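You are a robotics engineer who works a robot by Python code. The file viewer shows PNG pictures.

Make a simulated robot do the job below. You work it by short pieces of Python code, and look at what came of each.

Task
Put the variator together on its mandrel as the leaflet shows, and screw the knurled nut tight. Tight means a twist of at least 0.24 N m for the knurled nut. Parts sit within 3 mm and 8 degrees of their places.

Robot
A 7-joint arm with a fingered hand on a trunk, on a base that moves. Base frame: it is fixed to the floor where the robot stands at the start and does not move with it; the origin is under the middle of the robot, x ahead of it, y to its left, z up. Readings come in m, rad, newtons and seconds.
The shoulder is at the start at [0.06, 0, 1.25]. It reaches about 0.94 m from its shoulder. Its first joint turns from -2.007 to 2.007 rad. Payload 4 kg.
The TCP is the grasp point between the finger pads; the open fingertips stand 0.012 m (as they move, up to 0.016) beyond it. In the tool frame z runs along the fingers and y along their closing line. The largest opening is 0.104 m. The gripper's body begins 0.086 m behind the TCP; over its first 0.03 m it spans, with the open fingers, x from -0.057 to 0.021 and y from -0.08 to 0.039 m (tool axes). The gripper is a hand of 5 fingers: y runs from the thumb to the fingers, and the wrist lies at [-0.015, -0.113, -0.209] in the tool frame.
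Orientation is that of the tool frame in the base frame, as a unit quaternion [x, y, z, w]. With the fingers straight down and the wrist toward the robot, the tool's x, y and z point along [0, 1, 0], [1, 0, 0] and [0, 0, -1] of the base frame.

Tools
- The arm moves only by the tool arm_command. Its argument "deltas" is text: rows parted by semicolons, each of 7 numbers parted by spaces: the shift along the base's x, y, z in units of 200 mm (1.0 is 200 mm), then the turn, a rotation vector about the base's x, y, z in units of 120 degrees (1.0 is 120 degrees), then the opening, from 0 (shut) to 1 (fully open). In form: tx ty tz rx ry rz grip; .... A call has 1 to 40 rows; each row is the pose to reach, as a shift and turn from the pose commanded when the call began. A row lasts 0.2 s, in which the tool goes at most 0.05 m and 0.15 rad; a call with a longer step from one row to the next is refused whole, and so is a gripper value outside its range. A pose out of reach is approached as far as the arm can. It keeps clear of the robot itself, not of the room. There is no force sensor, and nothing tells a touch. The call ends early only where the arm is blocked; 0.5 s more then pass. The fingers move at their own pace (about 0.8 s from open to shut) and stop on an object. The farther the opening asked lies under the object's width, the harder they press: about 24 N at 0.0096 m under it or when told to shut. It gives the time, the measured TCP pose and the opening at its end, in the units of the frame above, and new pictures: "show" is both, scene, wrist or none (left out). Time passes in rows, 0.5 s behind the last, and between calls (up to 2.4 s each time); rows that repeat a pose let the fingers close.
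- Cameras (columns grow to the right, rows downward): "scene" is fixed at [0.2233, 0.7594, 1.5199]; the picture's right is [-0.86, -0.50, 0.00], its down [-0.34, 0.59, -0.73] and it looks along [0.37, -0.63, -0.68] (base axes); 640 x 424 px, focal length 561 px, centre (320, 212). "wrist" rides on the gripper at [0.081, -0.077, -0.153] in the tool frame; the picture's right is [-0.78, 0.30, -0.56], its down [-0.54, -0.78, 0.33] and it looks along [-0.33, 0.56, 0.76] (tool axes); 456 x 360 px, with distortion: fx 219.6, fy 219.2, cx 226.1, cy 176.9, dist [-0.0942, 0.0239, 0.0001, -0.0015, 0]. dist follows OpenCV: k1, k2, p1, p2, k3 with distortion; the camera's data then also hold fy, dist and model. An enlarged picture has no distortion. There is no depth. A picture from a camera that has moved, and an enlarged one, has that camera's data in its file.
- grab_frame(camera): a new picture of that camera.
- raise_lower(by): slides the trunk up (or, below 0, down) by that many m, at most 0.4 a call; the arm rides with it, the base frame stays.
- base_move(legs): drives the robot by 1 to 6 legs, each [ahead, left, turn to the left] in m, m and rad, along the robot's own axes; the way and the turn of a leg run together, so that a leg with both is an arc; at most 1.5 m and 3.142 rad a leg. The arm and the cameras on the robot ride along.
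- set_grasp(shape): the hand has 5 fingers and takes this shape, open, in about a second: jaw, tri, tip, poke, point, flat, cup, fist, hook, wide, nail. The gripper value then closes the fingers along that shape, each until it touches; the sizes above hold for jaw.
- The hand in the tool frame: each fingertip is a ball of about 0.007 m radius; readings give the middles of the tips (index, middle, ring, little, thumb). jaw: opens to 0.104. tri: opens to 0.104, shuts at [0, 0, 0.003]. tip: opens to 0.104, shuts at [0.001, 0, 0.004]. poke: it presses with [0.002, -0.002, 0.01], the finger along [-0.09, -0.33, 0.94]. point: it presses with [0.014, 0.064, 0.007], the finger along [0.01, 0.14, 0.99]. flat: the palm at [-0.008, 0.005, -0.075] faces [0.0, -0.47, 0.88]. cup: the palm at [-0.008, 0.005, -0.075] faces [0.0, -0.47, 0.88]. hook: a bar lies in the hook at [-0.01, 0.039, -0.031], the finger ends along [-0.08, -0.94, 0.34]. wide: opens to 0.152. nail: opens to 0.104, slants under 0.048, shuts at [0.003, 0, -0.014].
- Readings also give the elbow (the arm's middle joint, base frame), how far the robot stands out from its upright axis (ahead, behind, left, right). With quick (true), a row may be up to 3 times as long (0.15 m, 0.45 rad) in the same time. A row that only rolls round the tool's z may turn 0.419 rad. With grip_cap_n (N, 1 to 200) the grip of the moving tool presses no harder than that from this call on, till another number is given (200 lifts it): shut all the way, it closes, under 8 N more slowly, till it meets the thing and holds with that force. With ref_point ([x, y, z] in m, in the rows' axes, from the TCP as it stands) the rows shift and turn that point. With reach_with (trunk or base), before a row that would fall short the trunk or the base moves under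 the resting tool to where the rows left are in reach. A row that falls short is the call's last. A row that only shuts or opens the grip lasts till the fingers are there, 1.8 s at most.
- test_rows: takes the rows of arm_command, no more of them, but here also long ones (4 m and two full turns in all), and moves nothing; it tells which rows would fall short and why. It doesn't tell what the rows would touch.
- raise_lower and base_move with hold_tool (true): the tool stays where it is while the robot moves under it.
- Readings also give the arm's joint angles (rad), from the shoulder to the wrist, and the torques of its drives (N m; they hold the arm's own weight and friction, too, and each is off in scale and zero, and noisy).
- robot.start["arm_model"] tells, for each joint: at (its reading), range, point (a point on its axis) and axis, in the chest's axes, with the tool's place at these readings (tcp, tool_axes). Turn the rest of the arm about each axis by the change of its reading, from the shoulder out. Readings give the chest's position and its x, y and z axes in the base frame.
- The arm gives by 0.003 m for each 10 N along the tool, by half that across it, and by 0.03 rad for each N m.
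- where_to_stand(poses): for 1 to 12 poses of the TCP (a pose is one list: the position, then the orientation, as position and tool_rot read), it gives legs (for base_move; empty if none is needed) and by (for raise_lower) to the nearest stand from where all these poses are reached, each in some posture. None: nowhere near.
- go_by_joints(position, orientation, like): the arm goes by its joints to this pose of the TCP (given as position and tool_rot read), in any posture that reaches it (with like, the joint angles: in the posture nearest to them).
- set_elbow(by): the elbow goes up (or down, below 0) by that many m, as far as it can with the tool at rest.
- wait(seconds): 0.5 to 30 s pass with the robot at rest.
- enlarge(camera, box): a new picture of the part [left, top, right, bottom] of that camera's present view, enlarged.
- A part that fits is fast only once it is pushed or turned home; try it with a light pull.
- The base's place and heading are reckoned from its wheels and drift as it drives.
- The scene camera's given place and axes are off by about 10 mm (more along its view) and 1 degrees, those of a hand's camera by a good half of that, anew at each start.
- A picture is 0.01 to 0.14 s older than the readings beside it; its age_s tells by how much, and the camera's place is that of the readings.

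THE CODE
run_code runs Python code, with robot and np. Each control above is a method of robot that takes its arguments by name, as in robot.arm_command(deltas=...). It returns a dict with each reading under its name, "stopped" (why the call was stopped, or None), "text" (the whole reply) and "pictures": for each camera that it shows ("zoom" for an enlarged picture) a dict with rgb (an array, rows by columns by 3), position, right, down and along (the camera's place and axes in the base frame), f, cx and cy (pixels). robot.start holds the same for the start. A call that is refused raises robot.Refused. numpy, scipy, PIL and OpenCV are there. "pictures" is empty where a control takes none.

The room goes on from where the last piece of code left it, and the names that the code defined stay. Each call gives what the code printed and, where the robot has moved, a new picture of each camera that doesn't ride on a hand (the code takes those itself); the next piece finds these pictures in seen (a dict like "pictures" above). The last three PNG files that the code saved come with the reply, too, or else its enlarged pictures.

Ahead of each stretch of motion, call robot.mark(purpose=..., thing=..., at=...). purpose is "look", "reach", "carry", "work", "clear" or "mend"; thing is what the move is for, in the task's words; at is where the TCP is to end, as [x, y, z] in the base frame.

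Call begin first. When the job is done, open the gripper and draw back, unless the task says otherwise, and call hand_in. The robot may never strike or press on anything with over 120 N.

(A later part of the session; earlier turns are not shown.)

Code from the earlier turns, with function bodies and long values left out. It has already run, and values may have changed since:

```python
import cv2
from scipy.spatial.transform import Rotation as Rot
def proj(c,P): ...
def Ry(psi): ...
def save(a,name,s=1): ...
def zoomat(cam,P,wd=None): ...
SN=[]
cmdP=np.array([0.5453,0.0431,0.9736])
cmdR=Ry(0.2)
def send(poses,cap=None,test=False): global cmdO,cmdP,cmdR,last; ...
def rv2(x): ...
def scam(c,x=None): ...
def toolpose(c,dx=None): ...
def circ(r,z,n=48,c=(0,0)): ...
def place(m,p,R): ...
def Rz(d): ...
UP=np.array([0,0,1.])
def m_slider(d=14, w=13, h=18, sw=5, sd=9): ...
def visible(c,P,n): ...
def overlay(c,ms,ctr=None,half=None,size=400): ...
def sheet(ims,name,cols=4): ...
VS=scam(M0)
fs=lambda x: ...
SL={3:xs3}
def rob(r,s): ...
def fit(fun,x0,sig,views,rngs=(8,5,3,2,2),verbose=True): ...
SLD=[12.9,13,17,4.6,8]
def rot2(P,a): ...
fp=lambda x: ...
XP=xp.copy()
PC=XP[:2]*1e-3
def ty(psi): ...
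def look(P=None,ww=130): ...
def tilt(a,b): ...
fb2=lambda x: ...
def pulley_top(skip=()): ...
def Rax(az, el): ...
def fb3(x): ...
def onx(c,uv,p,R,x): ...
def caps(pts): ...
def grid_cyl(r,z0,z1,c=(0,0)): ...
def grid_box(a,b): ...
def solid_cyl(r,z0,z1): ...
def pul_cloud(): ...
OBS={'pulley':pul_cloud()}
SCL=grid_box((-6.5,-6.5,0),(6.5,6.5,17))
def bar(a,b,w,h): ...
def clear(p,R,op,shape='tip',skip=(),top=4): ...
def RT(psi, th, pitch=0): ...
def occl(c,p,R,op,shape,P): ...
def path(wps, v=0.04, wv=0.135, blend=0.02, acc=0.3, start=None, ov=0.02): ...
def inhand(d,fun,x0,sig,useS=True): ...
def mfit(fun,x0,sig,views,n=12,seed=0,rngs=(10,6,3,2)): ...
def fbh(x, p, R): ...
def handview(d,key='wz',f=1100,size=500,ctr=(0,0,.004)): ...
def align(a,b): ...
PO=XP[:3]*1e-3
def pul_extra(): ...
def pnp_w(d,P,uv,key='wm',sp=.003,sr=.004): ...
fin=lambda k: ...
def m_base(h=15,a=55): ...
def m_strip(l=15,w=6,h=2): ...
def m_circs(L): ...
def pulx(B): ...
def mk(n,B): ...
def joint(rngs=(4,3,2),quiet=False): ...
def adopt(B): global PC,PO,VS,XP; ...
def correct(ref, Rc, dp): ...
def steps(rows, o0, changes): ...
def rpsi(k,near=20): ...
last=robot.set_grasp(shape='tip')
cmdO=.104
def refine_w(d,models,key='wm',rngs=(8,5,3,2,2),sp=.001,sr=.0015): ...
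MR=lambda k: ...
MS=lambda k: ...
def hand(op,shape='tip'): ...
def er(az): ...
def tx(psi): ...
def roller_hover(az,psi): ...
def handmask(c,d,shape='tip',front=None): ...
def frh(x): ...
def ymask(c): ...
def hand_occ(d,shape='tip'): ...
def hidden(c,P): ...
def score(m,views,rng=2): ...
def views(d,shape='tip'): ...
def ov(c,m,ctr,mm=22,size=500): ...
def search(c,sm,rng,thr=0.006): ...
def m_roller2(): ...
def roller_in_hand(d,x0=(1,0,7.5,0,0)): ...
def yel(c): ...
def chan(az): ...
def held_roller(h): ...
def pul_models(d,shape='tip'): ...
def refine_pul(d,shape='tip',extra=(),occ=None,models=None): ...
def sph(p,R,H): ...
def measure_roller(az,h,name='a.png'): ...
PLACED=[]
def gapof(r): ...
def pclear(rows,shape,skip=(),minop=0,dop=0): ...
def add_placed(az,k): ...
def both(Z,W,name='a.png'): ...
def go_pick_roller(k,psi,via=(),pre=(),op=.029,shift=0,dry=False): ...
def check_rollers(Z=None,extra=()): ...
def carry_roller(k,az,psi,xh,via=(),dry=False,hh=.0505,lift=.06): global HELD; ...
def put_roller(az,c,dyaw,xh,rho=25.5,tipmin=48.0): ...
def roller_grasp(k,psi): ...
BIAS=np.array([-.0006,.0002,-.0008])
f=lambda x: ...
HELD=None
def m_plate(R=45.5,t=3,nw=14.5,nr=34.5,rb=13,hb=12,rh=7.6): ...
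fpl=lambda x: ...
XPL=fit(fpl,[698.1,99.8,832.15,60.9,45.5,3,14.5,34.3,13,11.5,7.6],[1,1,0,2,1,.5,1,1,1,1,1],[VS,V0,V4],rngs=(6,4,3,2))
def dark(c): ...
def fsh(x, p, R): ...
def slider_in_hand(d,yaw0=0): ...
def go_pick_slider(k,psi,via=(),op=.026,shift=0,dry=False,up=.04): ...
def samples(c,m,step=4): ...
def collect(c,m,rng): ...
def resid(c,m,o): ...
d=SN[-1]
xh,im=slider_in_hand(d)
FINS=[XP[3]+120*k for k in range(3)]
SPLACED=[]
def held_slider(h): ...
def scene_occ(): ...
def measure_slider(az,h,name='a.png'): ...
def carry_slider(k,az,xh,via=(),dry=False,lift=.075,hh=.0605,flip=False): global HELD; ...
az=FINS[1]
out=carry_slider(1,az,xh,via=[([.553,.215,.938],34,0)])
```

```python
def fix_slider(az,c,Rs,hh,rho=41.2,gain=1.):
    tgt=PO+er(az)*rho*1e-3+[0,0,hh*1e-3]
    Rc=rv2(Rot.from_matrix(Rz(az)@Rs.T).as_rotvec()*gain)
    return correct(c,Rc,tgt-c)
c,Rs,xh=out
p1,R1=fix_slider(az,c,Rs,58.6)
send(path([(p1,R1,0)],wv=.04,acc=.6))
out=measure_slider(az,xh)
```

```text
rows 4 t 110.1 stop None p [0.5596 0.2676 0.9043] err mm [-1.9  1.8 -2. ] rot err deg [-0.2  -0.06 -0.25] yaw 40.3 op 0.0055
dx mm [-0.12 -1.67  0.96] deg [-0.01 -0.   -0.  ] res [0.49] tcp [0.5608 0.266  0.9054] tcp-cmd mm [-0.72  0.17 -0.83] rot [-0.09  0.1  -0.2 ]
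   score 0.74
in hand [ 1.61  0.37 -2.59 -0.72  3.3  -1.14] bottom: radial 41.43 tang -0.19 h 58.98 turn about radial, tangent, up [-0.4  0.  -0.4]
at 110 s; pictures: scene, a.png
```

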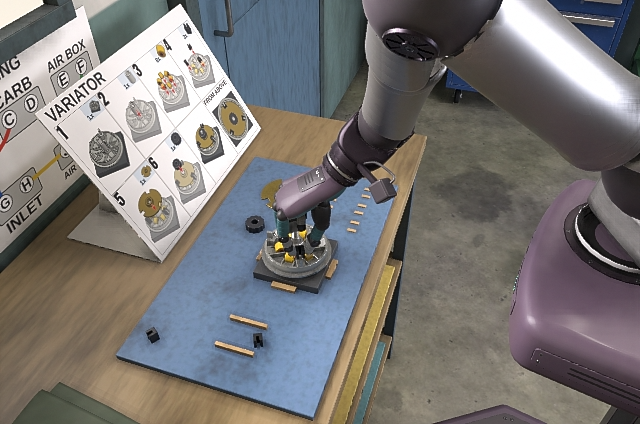

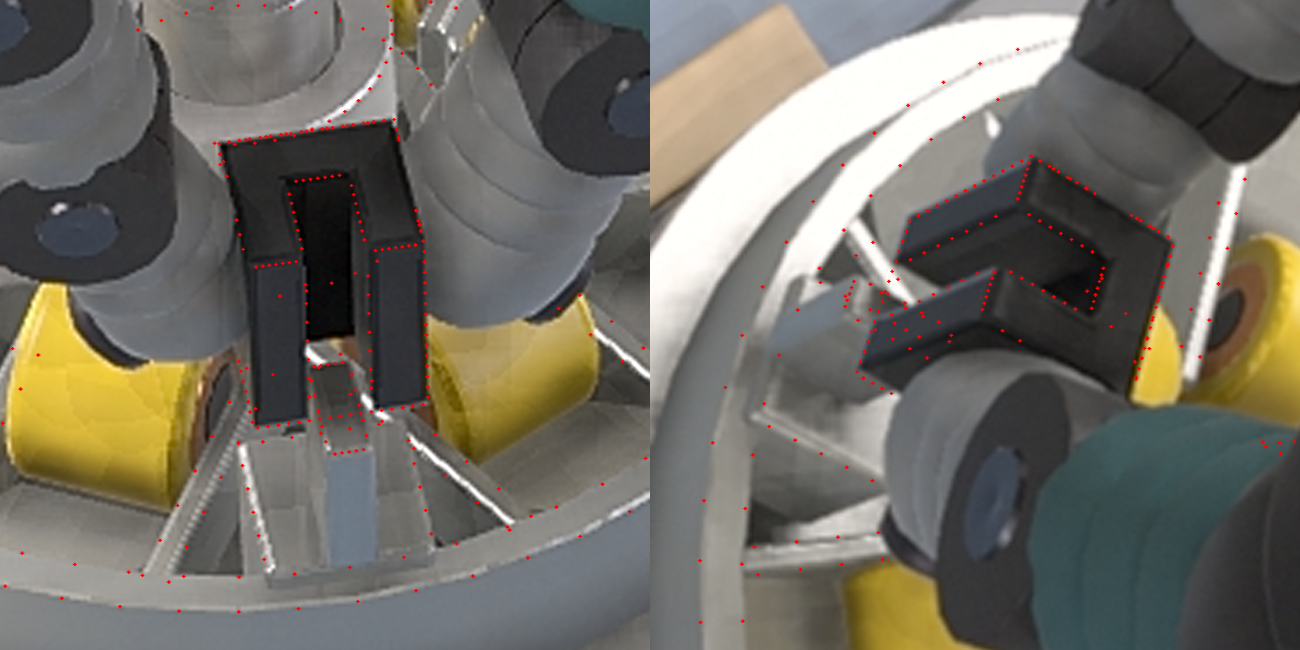

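```python
def seat_slider(az,c,Rs,xh):
    p1,R1=fix_slider(az,c,Rs,57.5,41.2,.6);p2,_=fix_slider(az,c,Rs,48,41.3,.6);p3,_=fix_slider(az,c,Rs,43.6,41.9,.6)
    robot.mark(purpose='carry',thing='variator slider',at=p3.tolist())
    send(path([(p1,R1,0,.003),(p2,R1,0,.005),(p3,R1,0,.004)],blend=.001,acc=.2))
    return measure_slider(az,xh)
out=seat_slider(az,*out)
```

```text
rows 4 t 111.3 stop None p [0.5603 0.2661 0.8903] err mm [-0.8  0.  -0.6] rot err deg [ 0.14 -0.08  0.04] yaw 40.8 op 0.0058
dx mm [ 0.09 -0.48  0.63] deg [-0.01 -0.   -0.  ] res [0.49] tcp [0.5602 0.2659 0.891 ] tcp-cmd mm [-0.96 -0.17  0.16] rot [-0.02 -0.04  0.14]
   score 0.72
in hand [ 1.68  0.43 -2.97  0.18  4.26 -2.29] bottom: radial 41.52 tang 0.62 h 44.98 turn about radial, tangent, up [ 0.7  1.2 -0.7]
at 111 s; pictures: scene, a.png
```

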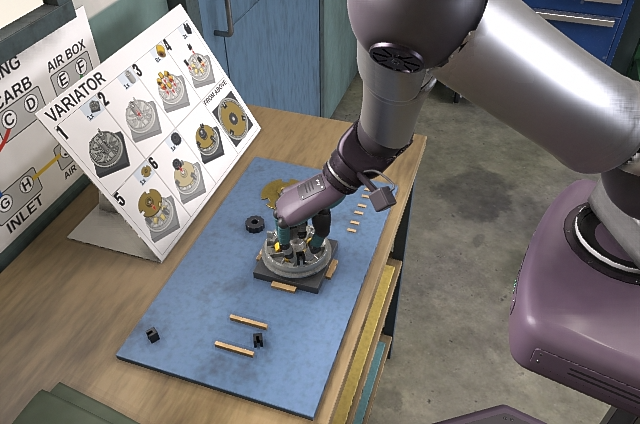

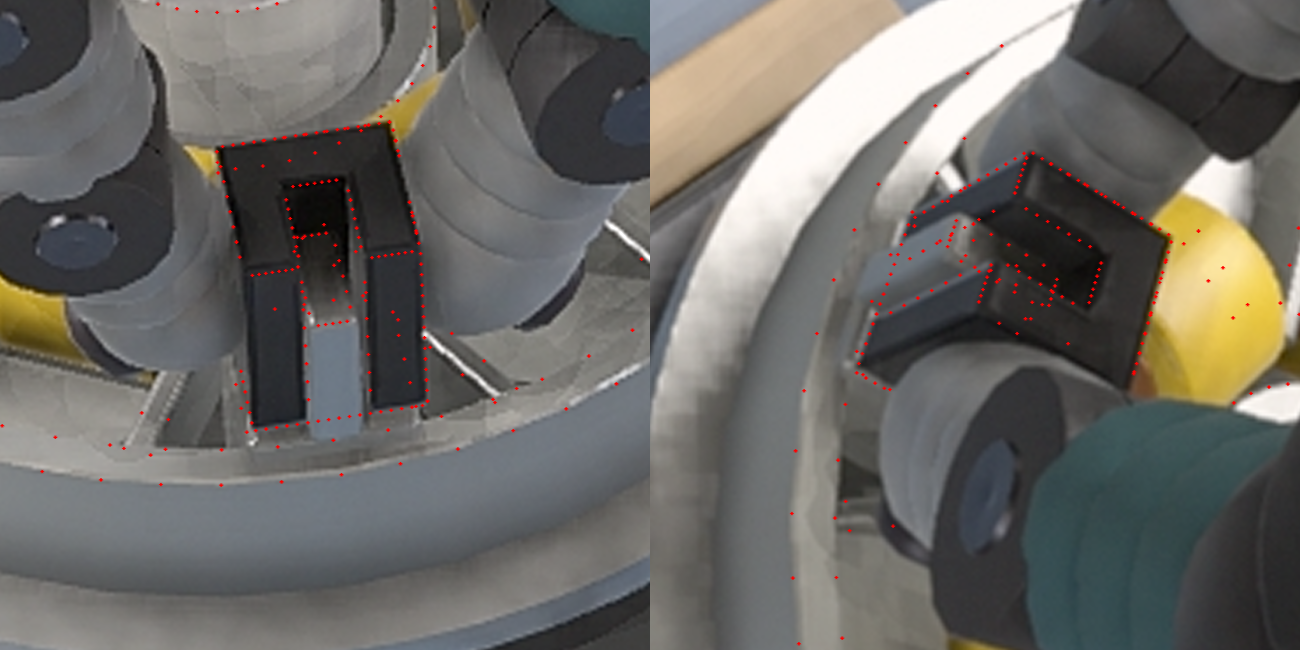

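```python
robot.mark(purpose='work',thing='variator slider',at=(cmdP-[0,0,.002]).tolist())
p1=cmdP+[0,0,-.0022]+er(az)*.0003-er(az+90)*.0005
send([(p1,cmdR,0)])
print(last['joint torques'],SN[-1]['st']['tau'],SN[-2]['st']['tau'])
out=measure_slider(az,out[2])
```

```text
rows 1 t 111.9 stop None p [0.5599 0.267  0.8894] err mm [-1.4  0.4  0.7] rot err deg [0.19 0.02 0.04] yaw 40.8 op 0.0058
[0.34, -17.88, -1.72, -1.24, 0.21, -0.58, -0.01] [  0.51 -18.95  -2.35  -0.92   0.39  -0.97  -0.02] [  0.62 -18.9   -2.56  -2.38   0.57  -1.01  -0.01]
dx mm [-1.03 -1.02  0.67] deg [-0.01 -0.   -0.01] res [0.52] tcp [0.5605 0.2658 0.8889] tcp-cmd mm [-0.79 -0.82  0.21] rot [ 0.02 -0.11  0.21]
   score 0.71
in hand [ 1.76  0.28 -3.85  0.35  4.52 -2.55] bottom: radial 41.21 tang 0.69 h 43.71 turn about radial, tangent, up [ 0.9  1.4 -0.9]
at 112 s; pictures: scene, a.png
```

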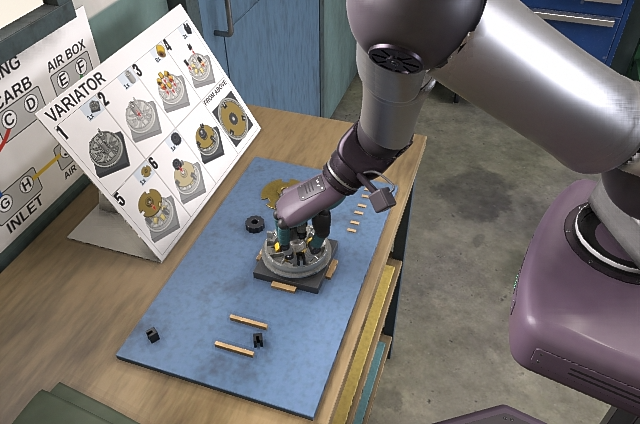

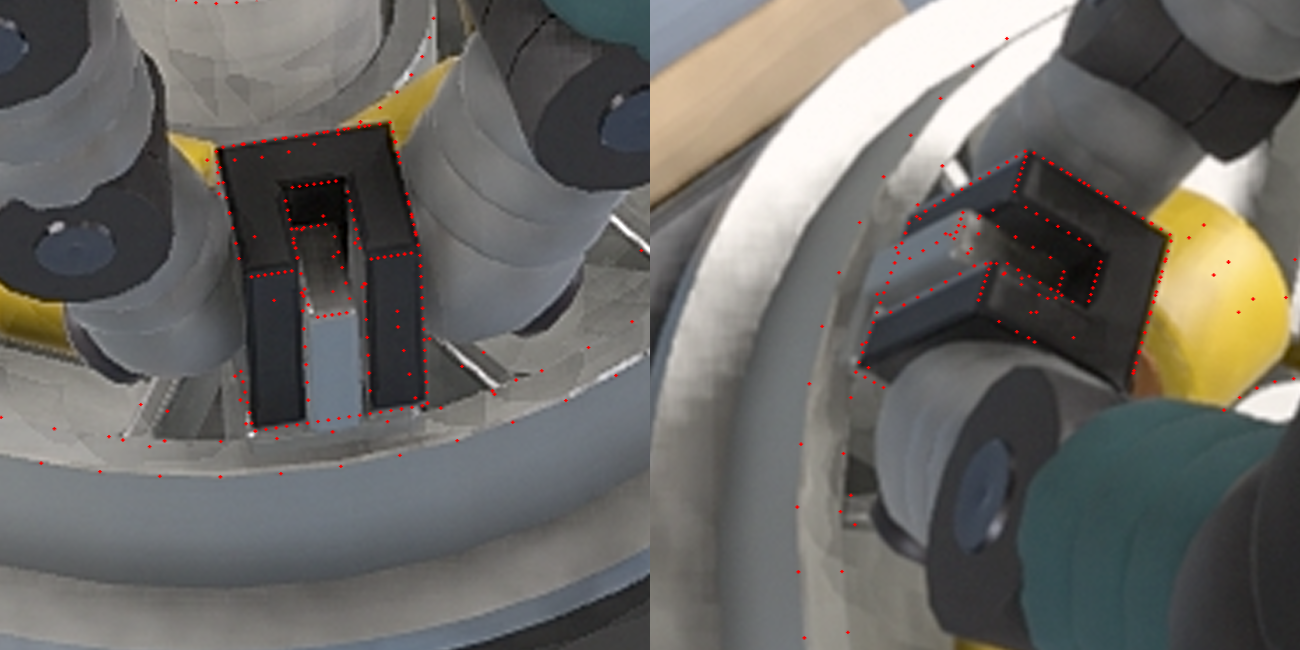

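```python
for q in SN[-4:]:
    p,R=q['p'],q['R'];T=q['st']['tips']*1e3;ym=(T[0,1]+T[4,1])/2;f=lambda x:fsh(x,p,R)[0];c=dark(views(q)[1])
    x=mfit(f,[1.5,ym+.6,-2.5,0,3,-1],[1.2,.2,1.2,2,1.5,1.5],[c],n=6,rngs=(6,4,2,2));m,c,Rs=fsh(x,p,R);v=(c-PO)*1e3
    print(round(ym,2),x.round(2),'radial %.2f tang %.2f h %.2f'%(v@er(az),v@er(az+90),v[2]))
def add_slider(az,k):
    SPLACED.append(az);OBS['q%d'%k]=rot2(SCL+[41.5,0,43.7],az)+XP[:3]
robot.mark(purpose='clear',thing='variator slider',at=(cmdP+[0,0,.04]).tolist())
send([(cmdP,cmdR,.011),(cmdP,cmdR,.022)]);print(gapof(last));add_slider(az,1)
xh=go_pick_slider(3,SL[3][3]-90,up=.035)
```

```text
score 0.69
-0.25 [ 1.49  0.53 -2.32 -0.52  3.93 -1.12] radial 41.36 tang 1.79 h 60.48
   score 0.72
-0.25 [ 1.74  0.3  -2.78  0.01  4.99 -1.31] radial 41.52 tang 0.39 h 59.17
   score 0.72
-0.25 [ 1.83  0.39 -3.12  0.41  5.75 -2.42] radial 41.64 tang 1.11 h 45.14
   score 0.66
-0.25 [ 1.7   0.48 -3.53  0.31  5.92 -2.74] radial 41.10 tang 0.89 h 43.41
rows 2 t 113.8 stop None p [0.5608 0.2682 0.8883] err mm [-0.5  1.6 -0.4] rot err deg [0.19 0.02 0.04] yaw 40.8 op 0.0236
0.025400000000000006
16 [(3.9, 'thumb', 'q1'), (11.2, 'thumb', 'q1'), (17.5, 'thumb', 'q1'), (19.2, 'thumb', 'q1'), (39.4, 'thumb', 'q1'), (57.9, 'thumb', 'pulley'), (64.2, 'thumb', 'bar1'), (61.4, 'thumb', 'bar1'), (65.9, 'index', 'mat'), (63.4, 'index', 'mat'), (59.8, 'index', 'mat'), (47.0, 'index', 'mat'), (35.1, 'index', 'mat'), (23.6, 'index', 'mat'), (12.2, 'index', 'mat'), (5.4, 'index', 'mat')]
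rows 18 t 119.1 stop None p [0.6886 0.469  0.8483] err mm [-1.4  0.3  0.1] rot err deg [ 0.03  0.16 -0.02] yaw -21.0 op 0.0104
[[0.0012, 0.0117, 0.0041], [-0.0078, -0.0043, -0.0541], [-0.0257, -0.0068, -0.0622], [-0.0356, -0.0086, -0.0661], [-0.0004, -0.0104, 0.0028]]
   score 0.77
[-0.0097  1.6513 -1.575  -1.32    0.8137 -0.3049]
at 119 s; pictures: scene, b.png
```

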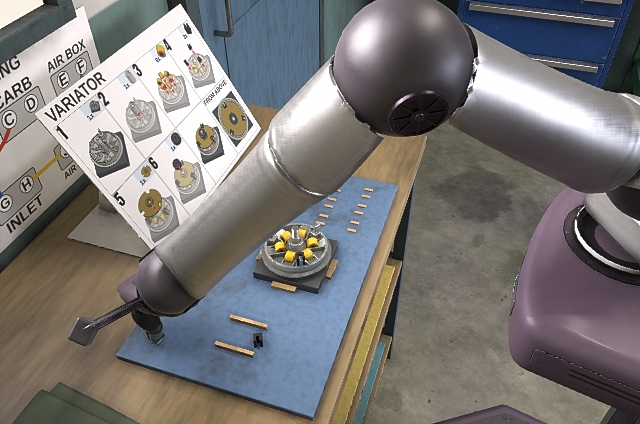

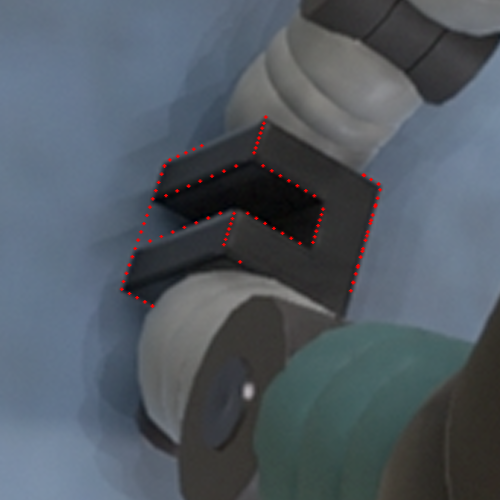

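```python
def check_sliders(name='c.png',more=()):
    Z=zoomat('scene',PO+[0,0,.045]);c=dark(scam(Z));ms=[]
    for a in SPLACED:
        f=lambda x:place(m_slider(*SLD),PO+(er(a)*x[0]+er(a+90)*x[1]+UP*x[2])*1e-3,Rz(a+x[3]))
        x=mfit(f,[41.5,0,43.7,0],[.8,.5,.1,2],[c]+list(more),n=6,rngs=(5,3,2));print('fin %.0f'%a,x.round(2));ms.append(f(x))
    save(overlay(scam(Z),ms,ctr=PO+[0,0,.045],half=210,size=900),name)
check_sliders()
az=FINS[0];out=carry_slider(3,az,xh,lift=.08)
```

```text
score 0.82
fin 131 [41.33 -0.12 43.69  0.45]
16 [(5.9, 'held', 'mat'), (14.3, 'held', 'mat'), (27.9, 'held', 'mat'), (49.8, 'held', 'mat'), (73.7, 'held', 'mat'), (80.9, 'held', 'mat'), (81.3, 'held', 'mat'), (81.6, 'held', 'mat'), (81.9, 'held', 'mat'), (70.1, 'held', 'pulley'), (51.0, 'held', 'pulley'), (34.0, 'held', 'pulley'), (25.7, 'held', 'pulley'), (19.4, 'held', 'pulley'), (9.8, 'held', 'pulley'), (4.0, 'held', 'pulley')]
rows 16 t 122.9 stop None p [0.626  0.2464 0.9084] err mm [-2.1  0.6 -0.4] rot err deg [-0.02  0.23  0.26] yaw -79.2 op 0.0104
[[0.0012, 0.0117, 0.0041], [-0.0078, -0.0033, -0.0567], [-0.0249, -0.0056, -0.0636], [-0.0374, -0.0061, -0.0701], [-0.0004, -0.0104, 0.0028]]
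dx mm [ 0.38 -0.36  0.17] deg [-0.   -0.01 -0.  ] res [0.63] tcp [0.6276 0.246  0.9086] tcp-cmd mm [-0.52  0.17 -0.17] rot [-0.02  0.29  0.19]
   score 0.68
in hand [ 0.63  0.8  -2.77 -2.54 -1.02  0.67] bottom: radial 42.16 tang 0.50 h 62.32 turn about radial, tangent, up [-1.  -0.4  1.8]
at 123 s; pictures: scene, c.png, a.png
```

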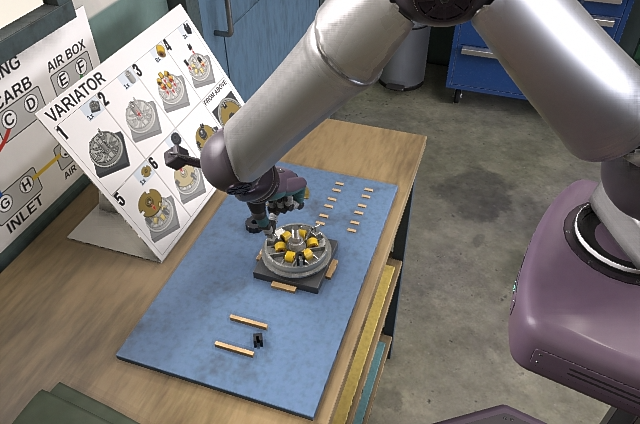

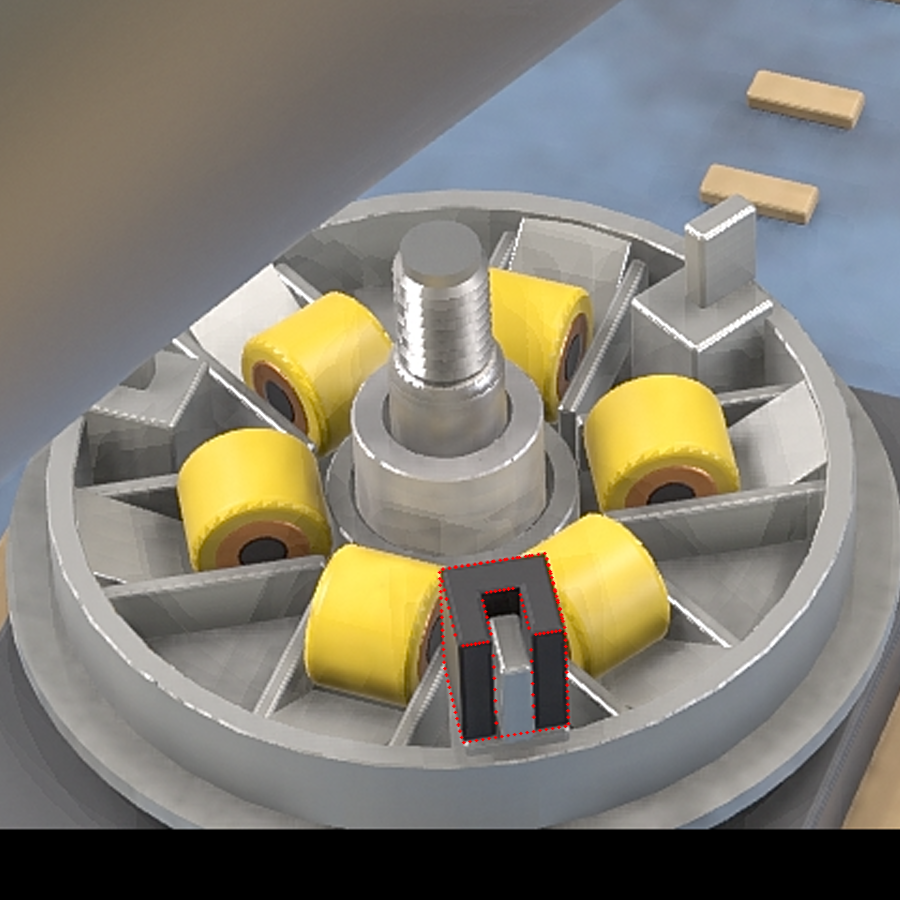

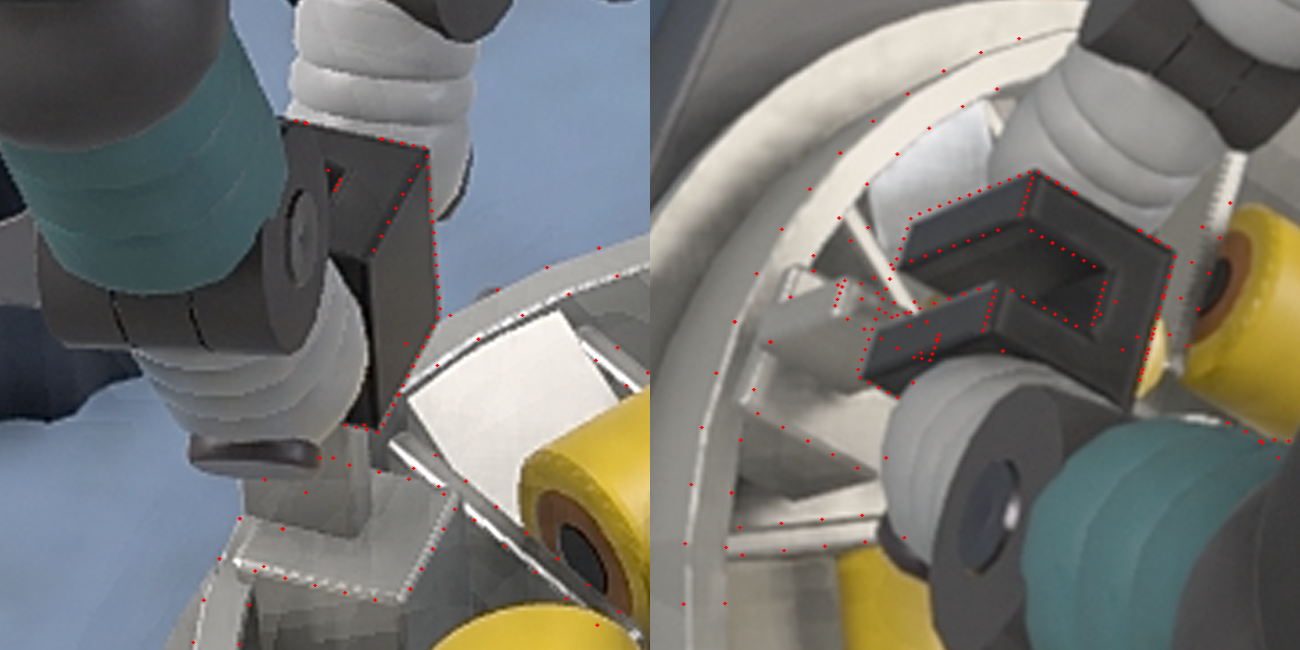

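```python
def seat_slider(az,c,Rs,xh):
    p1,R1=fix_slider(az,c,Rs,58.5,41.0,.8);p2,_=fix_slider(az,c,Rs,49,41.2,.8);p3,_=fix_slider(az,c,Rs,42.5,42.2,.8)
    robot.mark(purpose='carry',thing='variator slider',at=p3.tolist())
    send([(p1+[0,0,.0012],R1,0),(p1,R1,0)]+path([(p1-[0,0,.003],R1,0,.002),(p2,R1,0,.005),(p3,R1,0,.004)],blend=.001,acc=.2,start=(p1,R1,0)))
    return measure_slider(az,xh)
out=seat_slider(az,*out)
```

```text
rows 7 t 124.8 stop None p [0.6254 0.2451 0.8897] err mm [-3.  -0.1  0.7] rot err deg [-0.31  0.07  0.1 ] yaw -80.8 op 0.0106
dx mm [-0.63  0.36  0.16] deg [-0.  0. -0.] res [0.59] tcp [0.6283 0.2444 0.8898] tcp-cmd mm [-0.11 -0.76  0.83] rot [-0.31  0.09  0.21]
   score 0.67
in hand [ 0.29  0.85 -3.05 -2.61  1.04  0.59] bottom: radial 42.10 tang -0.52 h 43.79 turn about radial, tangent, up [ 1.5 -0.2  0.4]
at 125 s; pictures: scene, a.png
```

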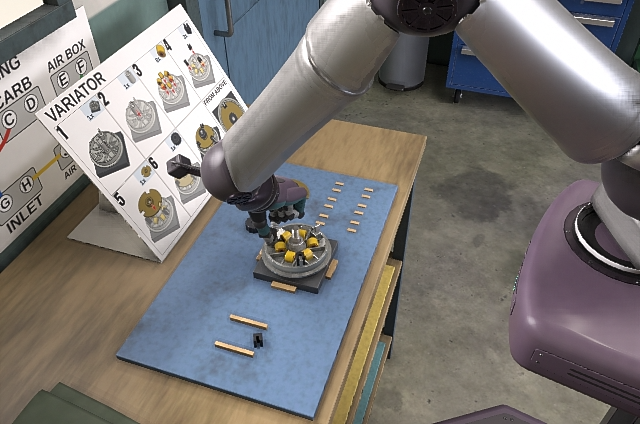

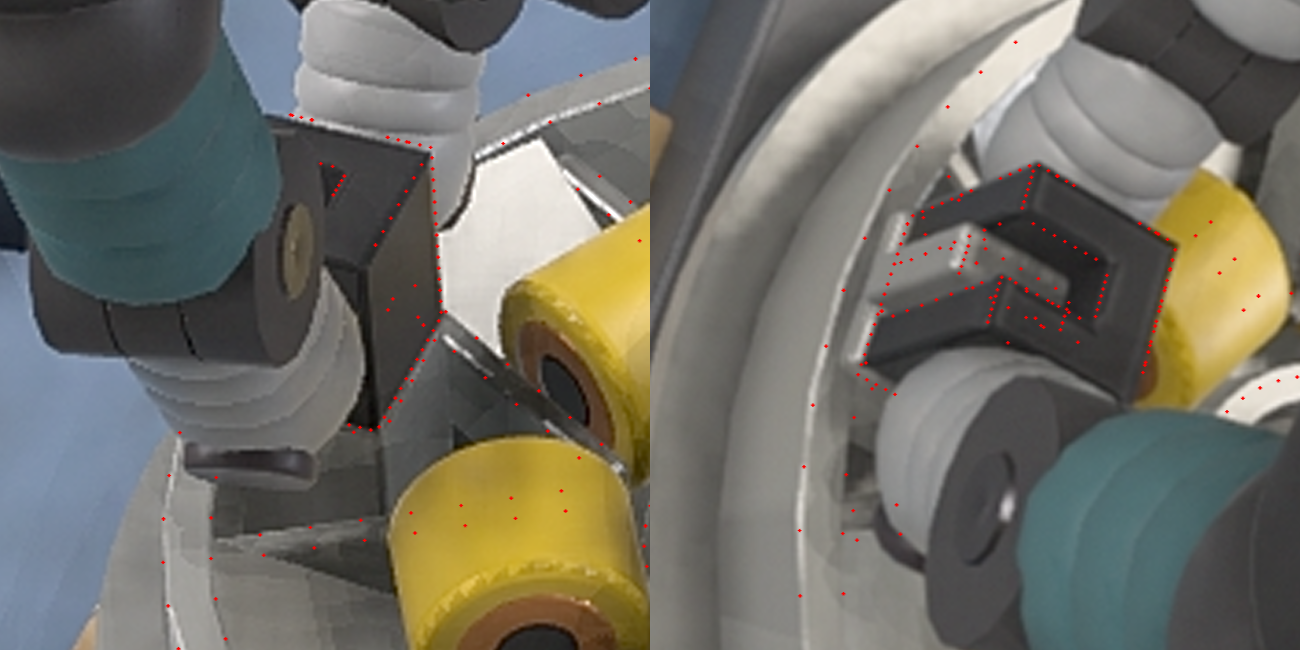

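```python
add_slider(az,3);az=FINS[2]
P=np.concatenate([circ(.008,z,12,PC+er(az)[:2]*.0415) for z in(.893,.909)])
for pk,pl in((37.2,161.45),(-142.8,-18.55)):
    t=PO+er(az)*.0415+[0,0,.075];g=SL[2][:3]*1e-3+[0,0,.0152]
    print(pk,'hidden',occl(VS,t,Ry(pl),.01,'tip',P).mean(),clear(g,Ry(pk),.027,'tip',['s2'],2),clear(t-[0,0,.017],Ry(pl),.025,'tip',[],2))
    rows=path([(cmdP+[0,0,.05],None,None),(g+[0,0,.06],pk,None),(g,pk,None),(g+[0,0,.09],pk,None),(t+[0,0,.04],pl,None),(t,pl,None)],v=.1,wv=.4,acc=1)
    print(len(rows),send(rows,test=True))
```

```text
37.2 hidden 0.5769230769230769 [(2.2, 'index', 'bar2'), (4.4, 'index', 'mat')] [(5.3, 'index', 'pulley'), (5.9, 'thumb', 'pulley')]
16 would fall short: row 12, 13, 14 (row 12: joint 6, 7 at its end (1 is at the shoulder); short by 0.005 m and 0.96 rad; another posture of the arm reaches the last pose; with reach_with the robot looks for a place from which the rows are in reach)
fingertips at the last pose, as now bent (base frame): [[0.561, 0.2, 0.902], [0.578, 0.203, 0.963], [0.586, 0.219, 0.97], [0.59, 0.23, 0.976], [0.583, 0.193, 0.903]]
-142.8 hidden 0.4230769230769231 [(3.3, 'thumb', 'bar2'), (4.4, 'index', 'mat')] [(5.6, 'index', 'pulley'), (5.9, 'thumb', 'pulley')]
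15 every row is in reach
fingertips at the last pose, as now bent (base frame): [[0.585, 0.194, 0.902], [0.568, 0.19, 0.963], [0.56, 0.175, 0.97], [0.556, 0.164, 0.976], [0.563, 0.2, 0.903]]
at 125 s; pictures: scene
```

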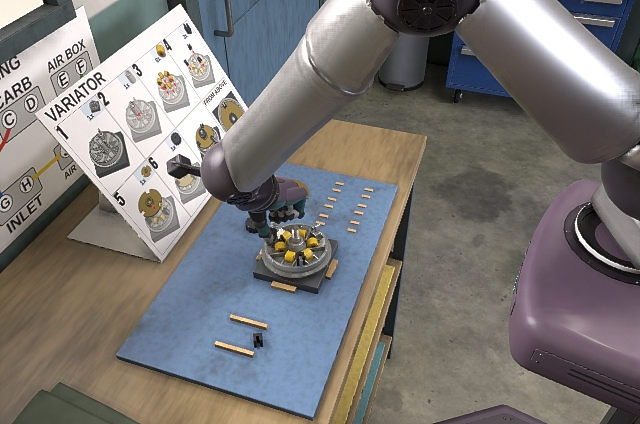

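```python
robot.mark(purpose='clear',thing='variator slider',at=(cmdP+[0,0,.04]).tolist())
send([(cmdP,cmdR,.014),(cmdP,cmdR,.023)]);print(gapof(last))
_sih=slider_in_hand
slider_in_hand=lambda d:_sih(d,180)
BIAS=np.array([-.0005,0,-.0005])
xh=go_pick_slider(2,SL[2][3]-270,up=.04,op=.025,shift=.0008)
check_sliders()
```

```text
rows 2 t 126.3 stop None p [0.627  0.2455 0.8888] err mm [-1.4  0.3 -0.2] rot err deg [-0.31  0.07  0.1 ] yaw -80.8 op 0.0237
0.024
16 [(4.6, 'index', 'q3'), (11.9, 'index', 'q3'), (21.3, 'index', 'q3'), (21.8, 'index', 'pulley'), (20.5, 'index', 'pulley'), (29.1, 'index', 'pulley'), (32.7, 'index', 'q1'), (40.3, 'index', 'q1'), (55.4, 'index', 'q1'), (57.3, 'index', 'bar1'), (53.5, 'index', 'bar1'), (41.3, 'thumb', 'bar2'), (29.3, 'thumb', 'bar2'), (18.4, 'thumb', 'bar2'), (8.3, 'thumb', 'bar2'), (3.7, 'thumb', 'bar2')]
rows 18 t 131.6 stop None p [0.5502 0.4004 0.8477] err mm [-0.8  0.6 -0. ] rot err deg [-0.21  0.1  -0.2 ] yaw -143.0 op 0.0091
[[0.0006, 0.012, 0.0037], [-0.0082, -0.0025, -0.054], [-0.0261, -0.0074, -0.0619], [-0.0359, -0.0076, -0.068], [0.0002, -0.0121, 0.0027]]
   score 0.78
[ -0.5572   1.699   -1.4765 178.4053   1.7617   0.4045]
   score 0.82
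fin 131 [41.33 -0.13 43.72  0.38]
   score 0.83
fin 11 [42.16 -0.49 43.7   0.1 ]
at 132 s; pictures: scene, b.png, c.png
```

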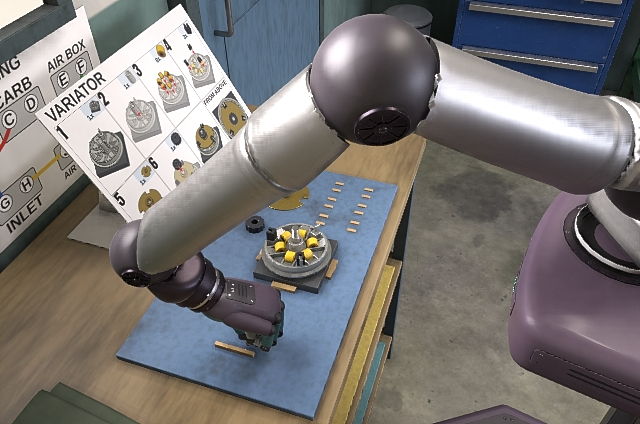

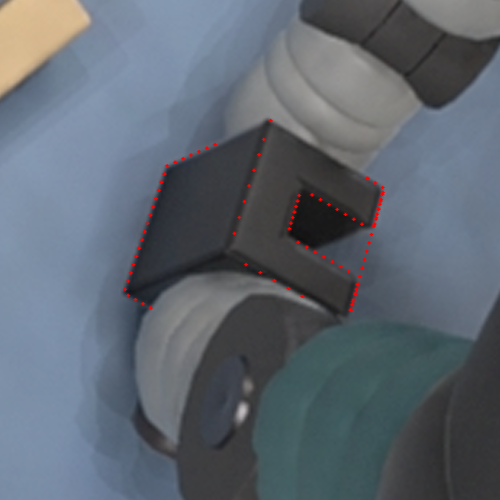

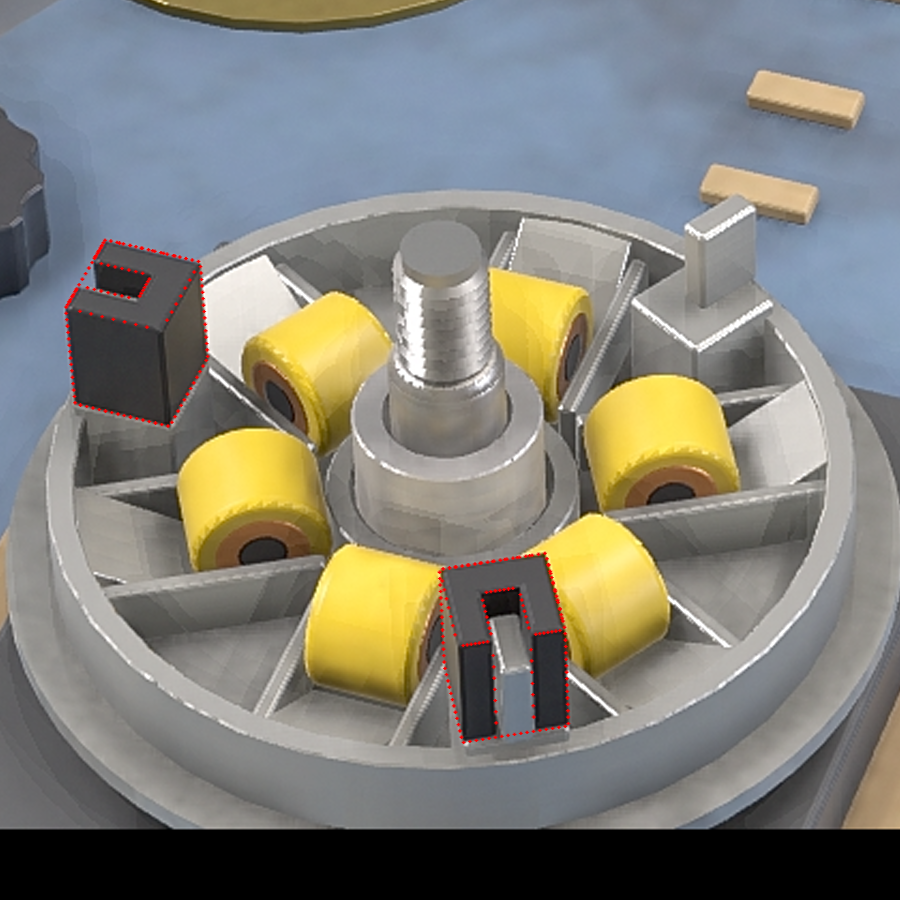

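```python
def carry_slider(k,az,xh,via=(),dry=False,lift=.075,hh=.0605):
    global HELD
    psi=az-90+xh[3];R=Ry(psi)
    t=PO+er(az)*.0413+[0,0,hh+.017]-R@xh[:3]*1e-3-BIAS
    HELD=held_slider(xh);OBS.pop('s%d'%k,None)
    rows=path([(cmdP+[0,0,.016],None,0,.008),(cmdP+[0,0,lift],None,0,.025)]+list(via)+[(t+[0,0,.022],R,0),(t,R,0,.010)],v=.034,blend=.022,acc=.3,wv=.145)
    cl=[clear(p,R,.01,'tip',[],1)[0] for p,R,o in rows];print(len(rows),cl);HELD=None
    if dry or min(cl[:-1])[0]<3 or cl[-1][0]<0:print('not sent');return
    robot.mark(purpose='carry',thing='variator slider',at=(t-[0,0,.016]).tolist())
    send(rows);print(last['fingertips'])
    return measure_slider(az,xh)
xh[:3]=[0,1.1,-2.6];out=carry_slider(2,az,xh,lift=.08,via=[([.555,.235,.942],-45,0)])
```

```text
23 [(6.5, 'held', 'mat'), (13.9, 'held', 'bar2'), (25.0, 'held', 'bar2'), (46.2, 'held', 'bar2'), (69.0, 'held', 'bar1'), (75.0, 'held', 'bar1'), (76.5, 'held', 'bar1'), (70.5, 'index', 'q1'), (59.4, 'index', 'q1'), (49.5, 'index', 'q1'), (41.5, 'index', 'q1'), (36.0, 'index', 'q1'), (31.7, 'held', 'q1'), (31.0, 'held', 'q1'), (28.3, 'index', 'pulley'), (24.2, 'index', 'pulley'), (21.3, 'held', 'pulley'), (19.4, 'held', 'pulley'), (20.9, 'held', 'pulley'), (24.7, 'held', 'pulley'), (19.4, 'held', 'pulley'), (9.7, 'held', 'pulley'), (3.7, 'held', 'pulley')]
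rows 23 t 136.7 stop None p [0.5751 0.1979 0.908 ] err mm [1.4 0.5 0.5] rot err deg [ 0.03  0.16 -0.22] yaw -20.4 op 0.009
[[0.0006, 0.012, 0.0037], [-0.0081, -0.0033, -0.0566], [-0.0248, -0.006, -0.0639], [-0.037, -0.0067, -0.0701], [0.0, -0.0103, 0.0025]]
dx mm [-0.39 -0.12  0.52] deg [-0.03  0.01  0.02] res [0.51] tcp [0.5739 0.1978 0.908 ] tcp-cmd mm [0.27 0.34 0.56] rot [-0.03  0.38 -0.19]
   score 0.76
in hand [  0.17   1.4   -1.97 178.85   1.71  -1.2 ] bottom: radial 40.96 tang 0.32 h 60.94 turn about radial, tangent, up [-2.1 -1.3 -0.6]
at 137 s; pictures: scene, a.png
```

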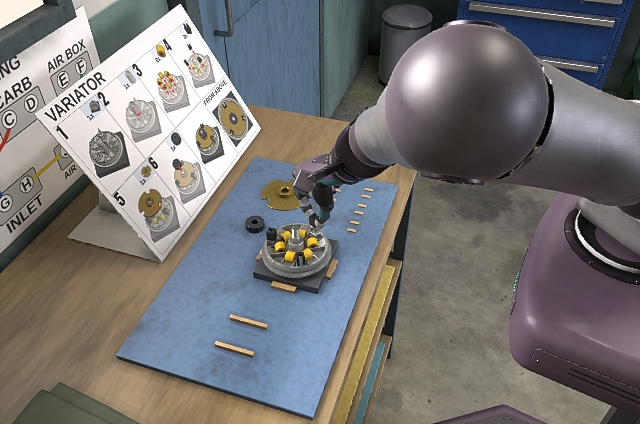

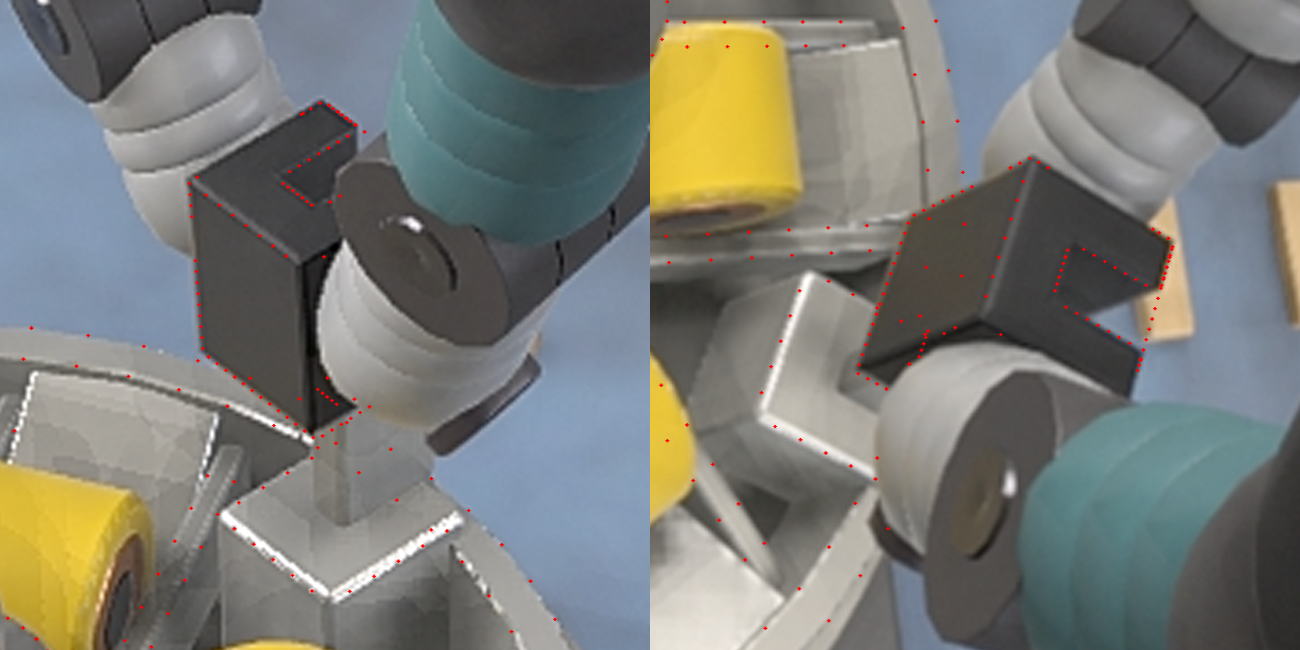

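```python
c,Rs,xh=out
c=c+SN[-1]['R']@np.array([-.43,.41,.81])*(-.0004)
out=seat_slider(az,c,Rs,xh)
```

```text
rows 7 t 138.4 stop None p [0.5721 0.1978 0.8889] err mm [-0.5  1.8  0.2] rot err deg [ 0.12  0.09 -0.15] yaw -19.8 op 0.009
dx mm [-1.11 -0.29  0.67] deg [-0.02  0.    0.01] res [0.51] tcp [0.5725 0.1966 0.8896] tcp-cmd mm [-0.05  0.61  0.9 ] rot [ 0.18  0.14 -0.21]
   score 0.80
in hand [  0.83   0.96  -3.58 179.33   2.14  -2.28] bottom: radial 41.81 tang -0.77 h 44.13 turn about radial, tangent, up [-0.7 -1.1 -0.6]
at 138 s; pictures: scene, a.png
```

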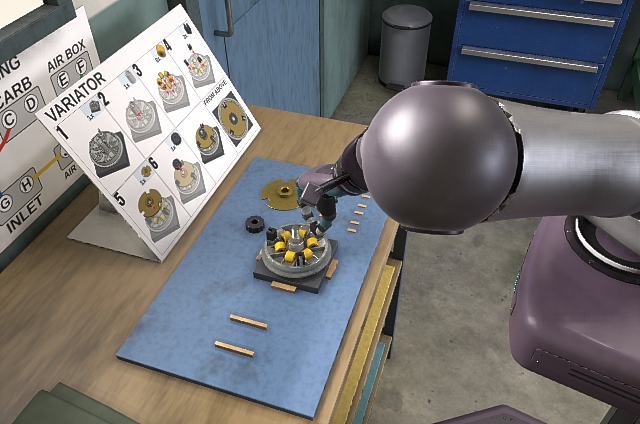

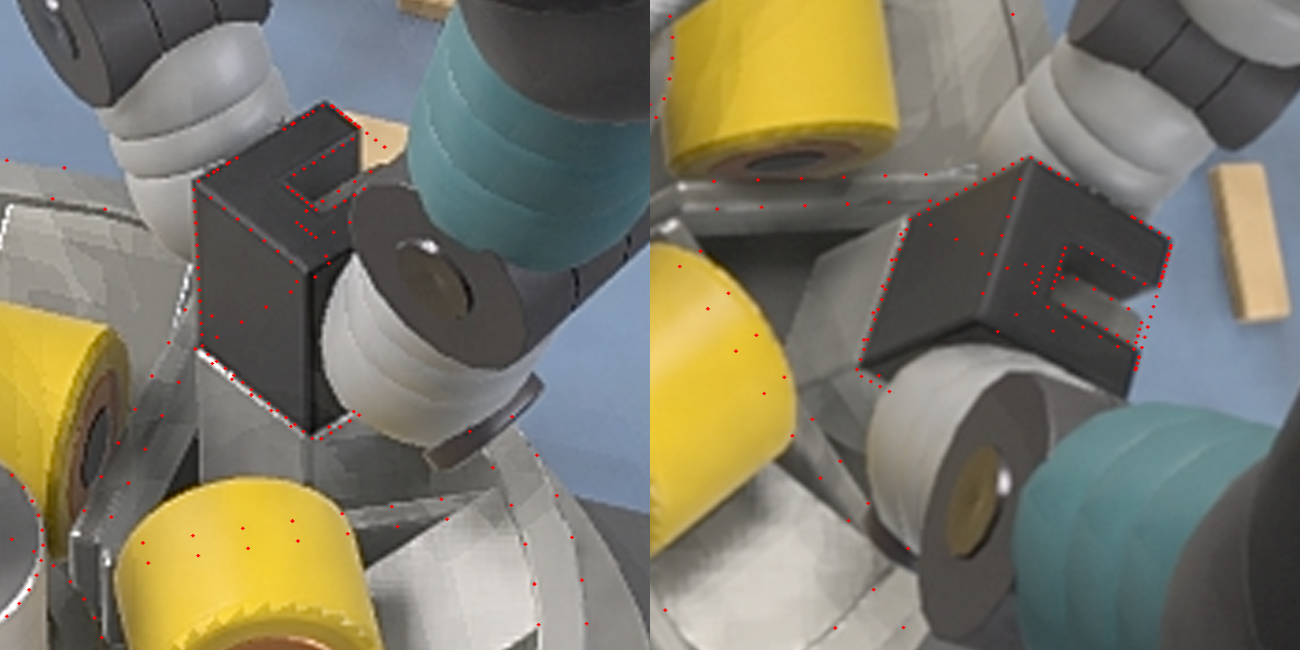

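```python
robot.mark(purpose='clear',thing='variator slider',at=(cmdP+[0,0,.04]).tolist())
send([(cmdP,cmdR,.013),(cmdP,cmdR,.023)]);print(gapof(last));add_slider(az,2)
pa=XPL[:3]*1e-3+[0,0,.06]
rows=path([(cmdP+[0,0,.04],None,None,.015),(pa,75,None)],v=.035,blend=.022,acc=.35,wv=.145)
cl=[clear(p,R,.025,'tip',[],1)[0] for p,R,o in rows];print(cl,clear(pa,Ry(75),.104,'tri'))
print(send(rows,test=True))
robot.mark(purpose='reach',thing='variator ramp plate',at=(XPL[:3]*1e-3+[0,0,.013]).tolist())
send(rows)
last=robot.set_grasp(shape='tri');cmdO=.104;print(last['text'])
check_sliders()
d=look();save(d['wm']['rgb'],'a.png')
```

```text
rows 2 t 139.9 stop None p [0.5712 0.1976 0.8869] err mm [-1.4  1.6 -1.8] rot err deg [ 0.15  0.25 -0.15] yaw -19.8 op 0.0225
0.024900000000000005
[(4.7, 'index', 'q2'), (12.1, 'index', 'q2'), (20.7, 'thumb', 'q2'), (21.2, 'thumb', 'q2'), (20.2, 'thumb', 'q2'), (25.4, 'thumb', 'q2'), (35.9, 'thumb', 'q2'), (47.6, 'thumb', 'pulley'), (55.5, 'index', 'pulley'), (62.7, 'index', 'plate'), (58.2, 'index', 'plate'), (52.4, 'thumb', 'plate'), (44.6, 'thumb', 'plate'), (40.4, 'thumb', 'plate'), (38.6, 'index', 'plate'), (37.7, 'index', 'plate')] [(42.2, 'index', 'nut'), (48.0, 'index', 'plate'), (48.0, 'middle', 'plate'), (48.1, 'middle', 'nut')]
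every row is in reach
fingertips at the last pose, as now bent (base frame): [[0.701, 0.118, 0.887], [0.705, 0.095, 0.939], [0.719, 0.087, 0.947], [0.731, 0.083, 0.953], [0.692, 0.08, 0.888]]
rows 16 t 143.6 stop None p [0.6981 0.101  0.8913] err mm [-0.1  1.2 -0.9] rot err deg [-0.08  0.24 -0.17] yaw 74.8 op 0.0225
time_s: 144.5
position: [0.6981, 0.1008, 0.8912]
tool_rot: [0.132, 0.991, -0.001, -0.002]
opening: 0.0944
shape: tri
fingertips: [[0.0081, 0.054, 0.0038], [-0.0097, 0.0557, 0.0034], [-0.0259, -0.0064, -0.0557], [-0.037, -0.0085, -0.062], [0.0, -0.059, 0.0021]]
joint angles: [-0.201, 1.401, -1.148, 1.258, -1.4, -1.674, 0.813]
joint torques: [0.27, -27.87, -4.12, -2.01, 0.53, -0.9, 0.03]
elbow: [0.4942, 0.2603, 1.2205]
trunk travel left (down, up): [-0.74, 0.25]
robot x, y, heading: [0.097, 0.1855, 0.004]
stands out: [0.669, 0.276, 0.276, 0.276]
chest position: [0.0977, 0.1895, 1.1581]
chest axes: [[1.0, 0.0029, -0.0022], [-0.0029, 1.0, -0.0005], [0.0021, 0.0005, 1.0]]
   score 0.82
fin 131 [41.32 -0.13 43.72  0.5 ]
   score 0.83
fin 11 [42.17 -0.51 43.7   0.17]
   score 0.78
fin 251 [42.07  0.26 43.69 -0.12]
at 145 s; pictures: scene, c.png, a.png
```

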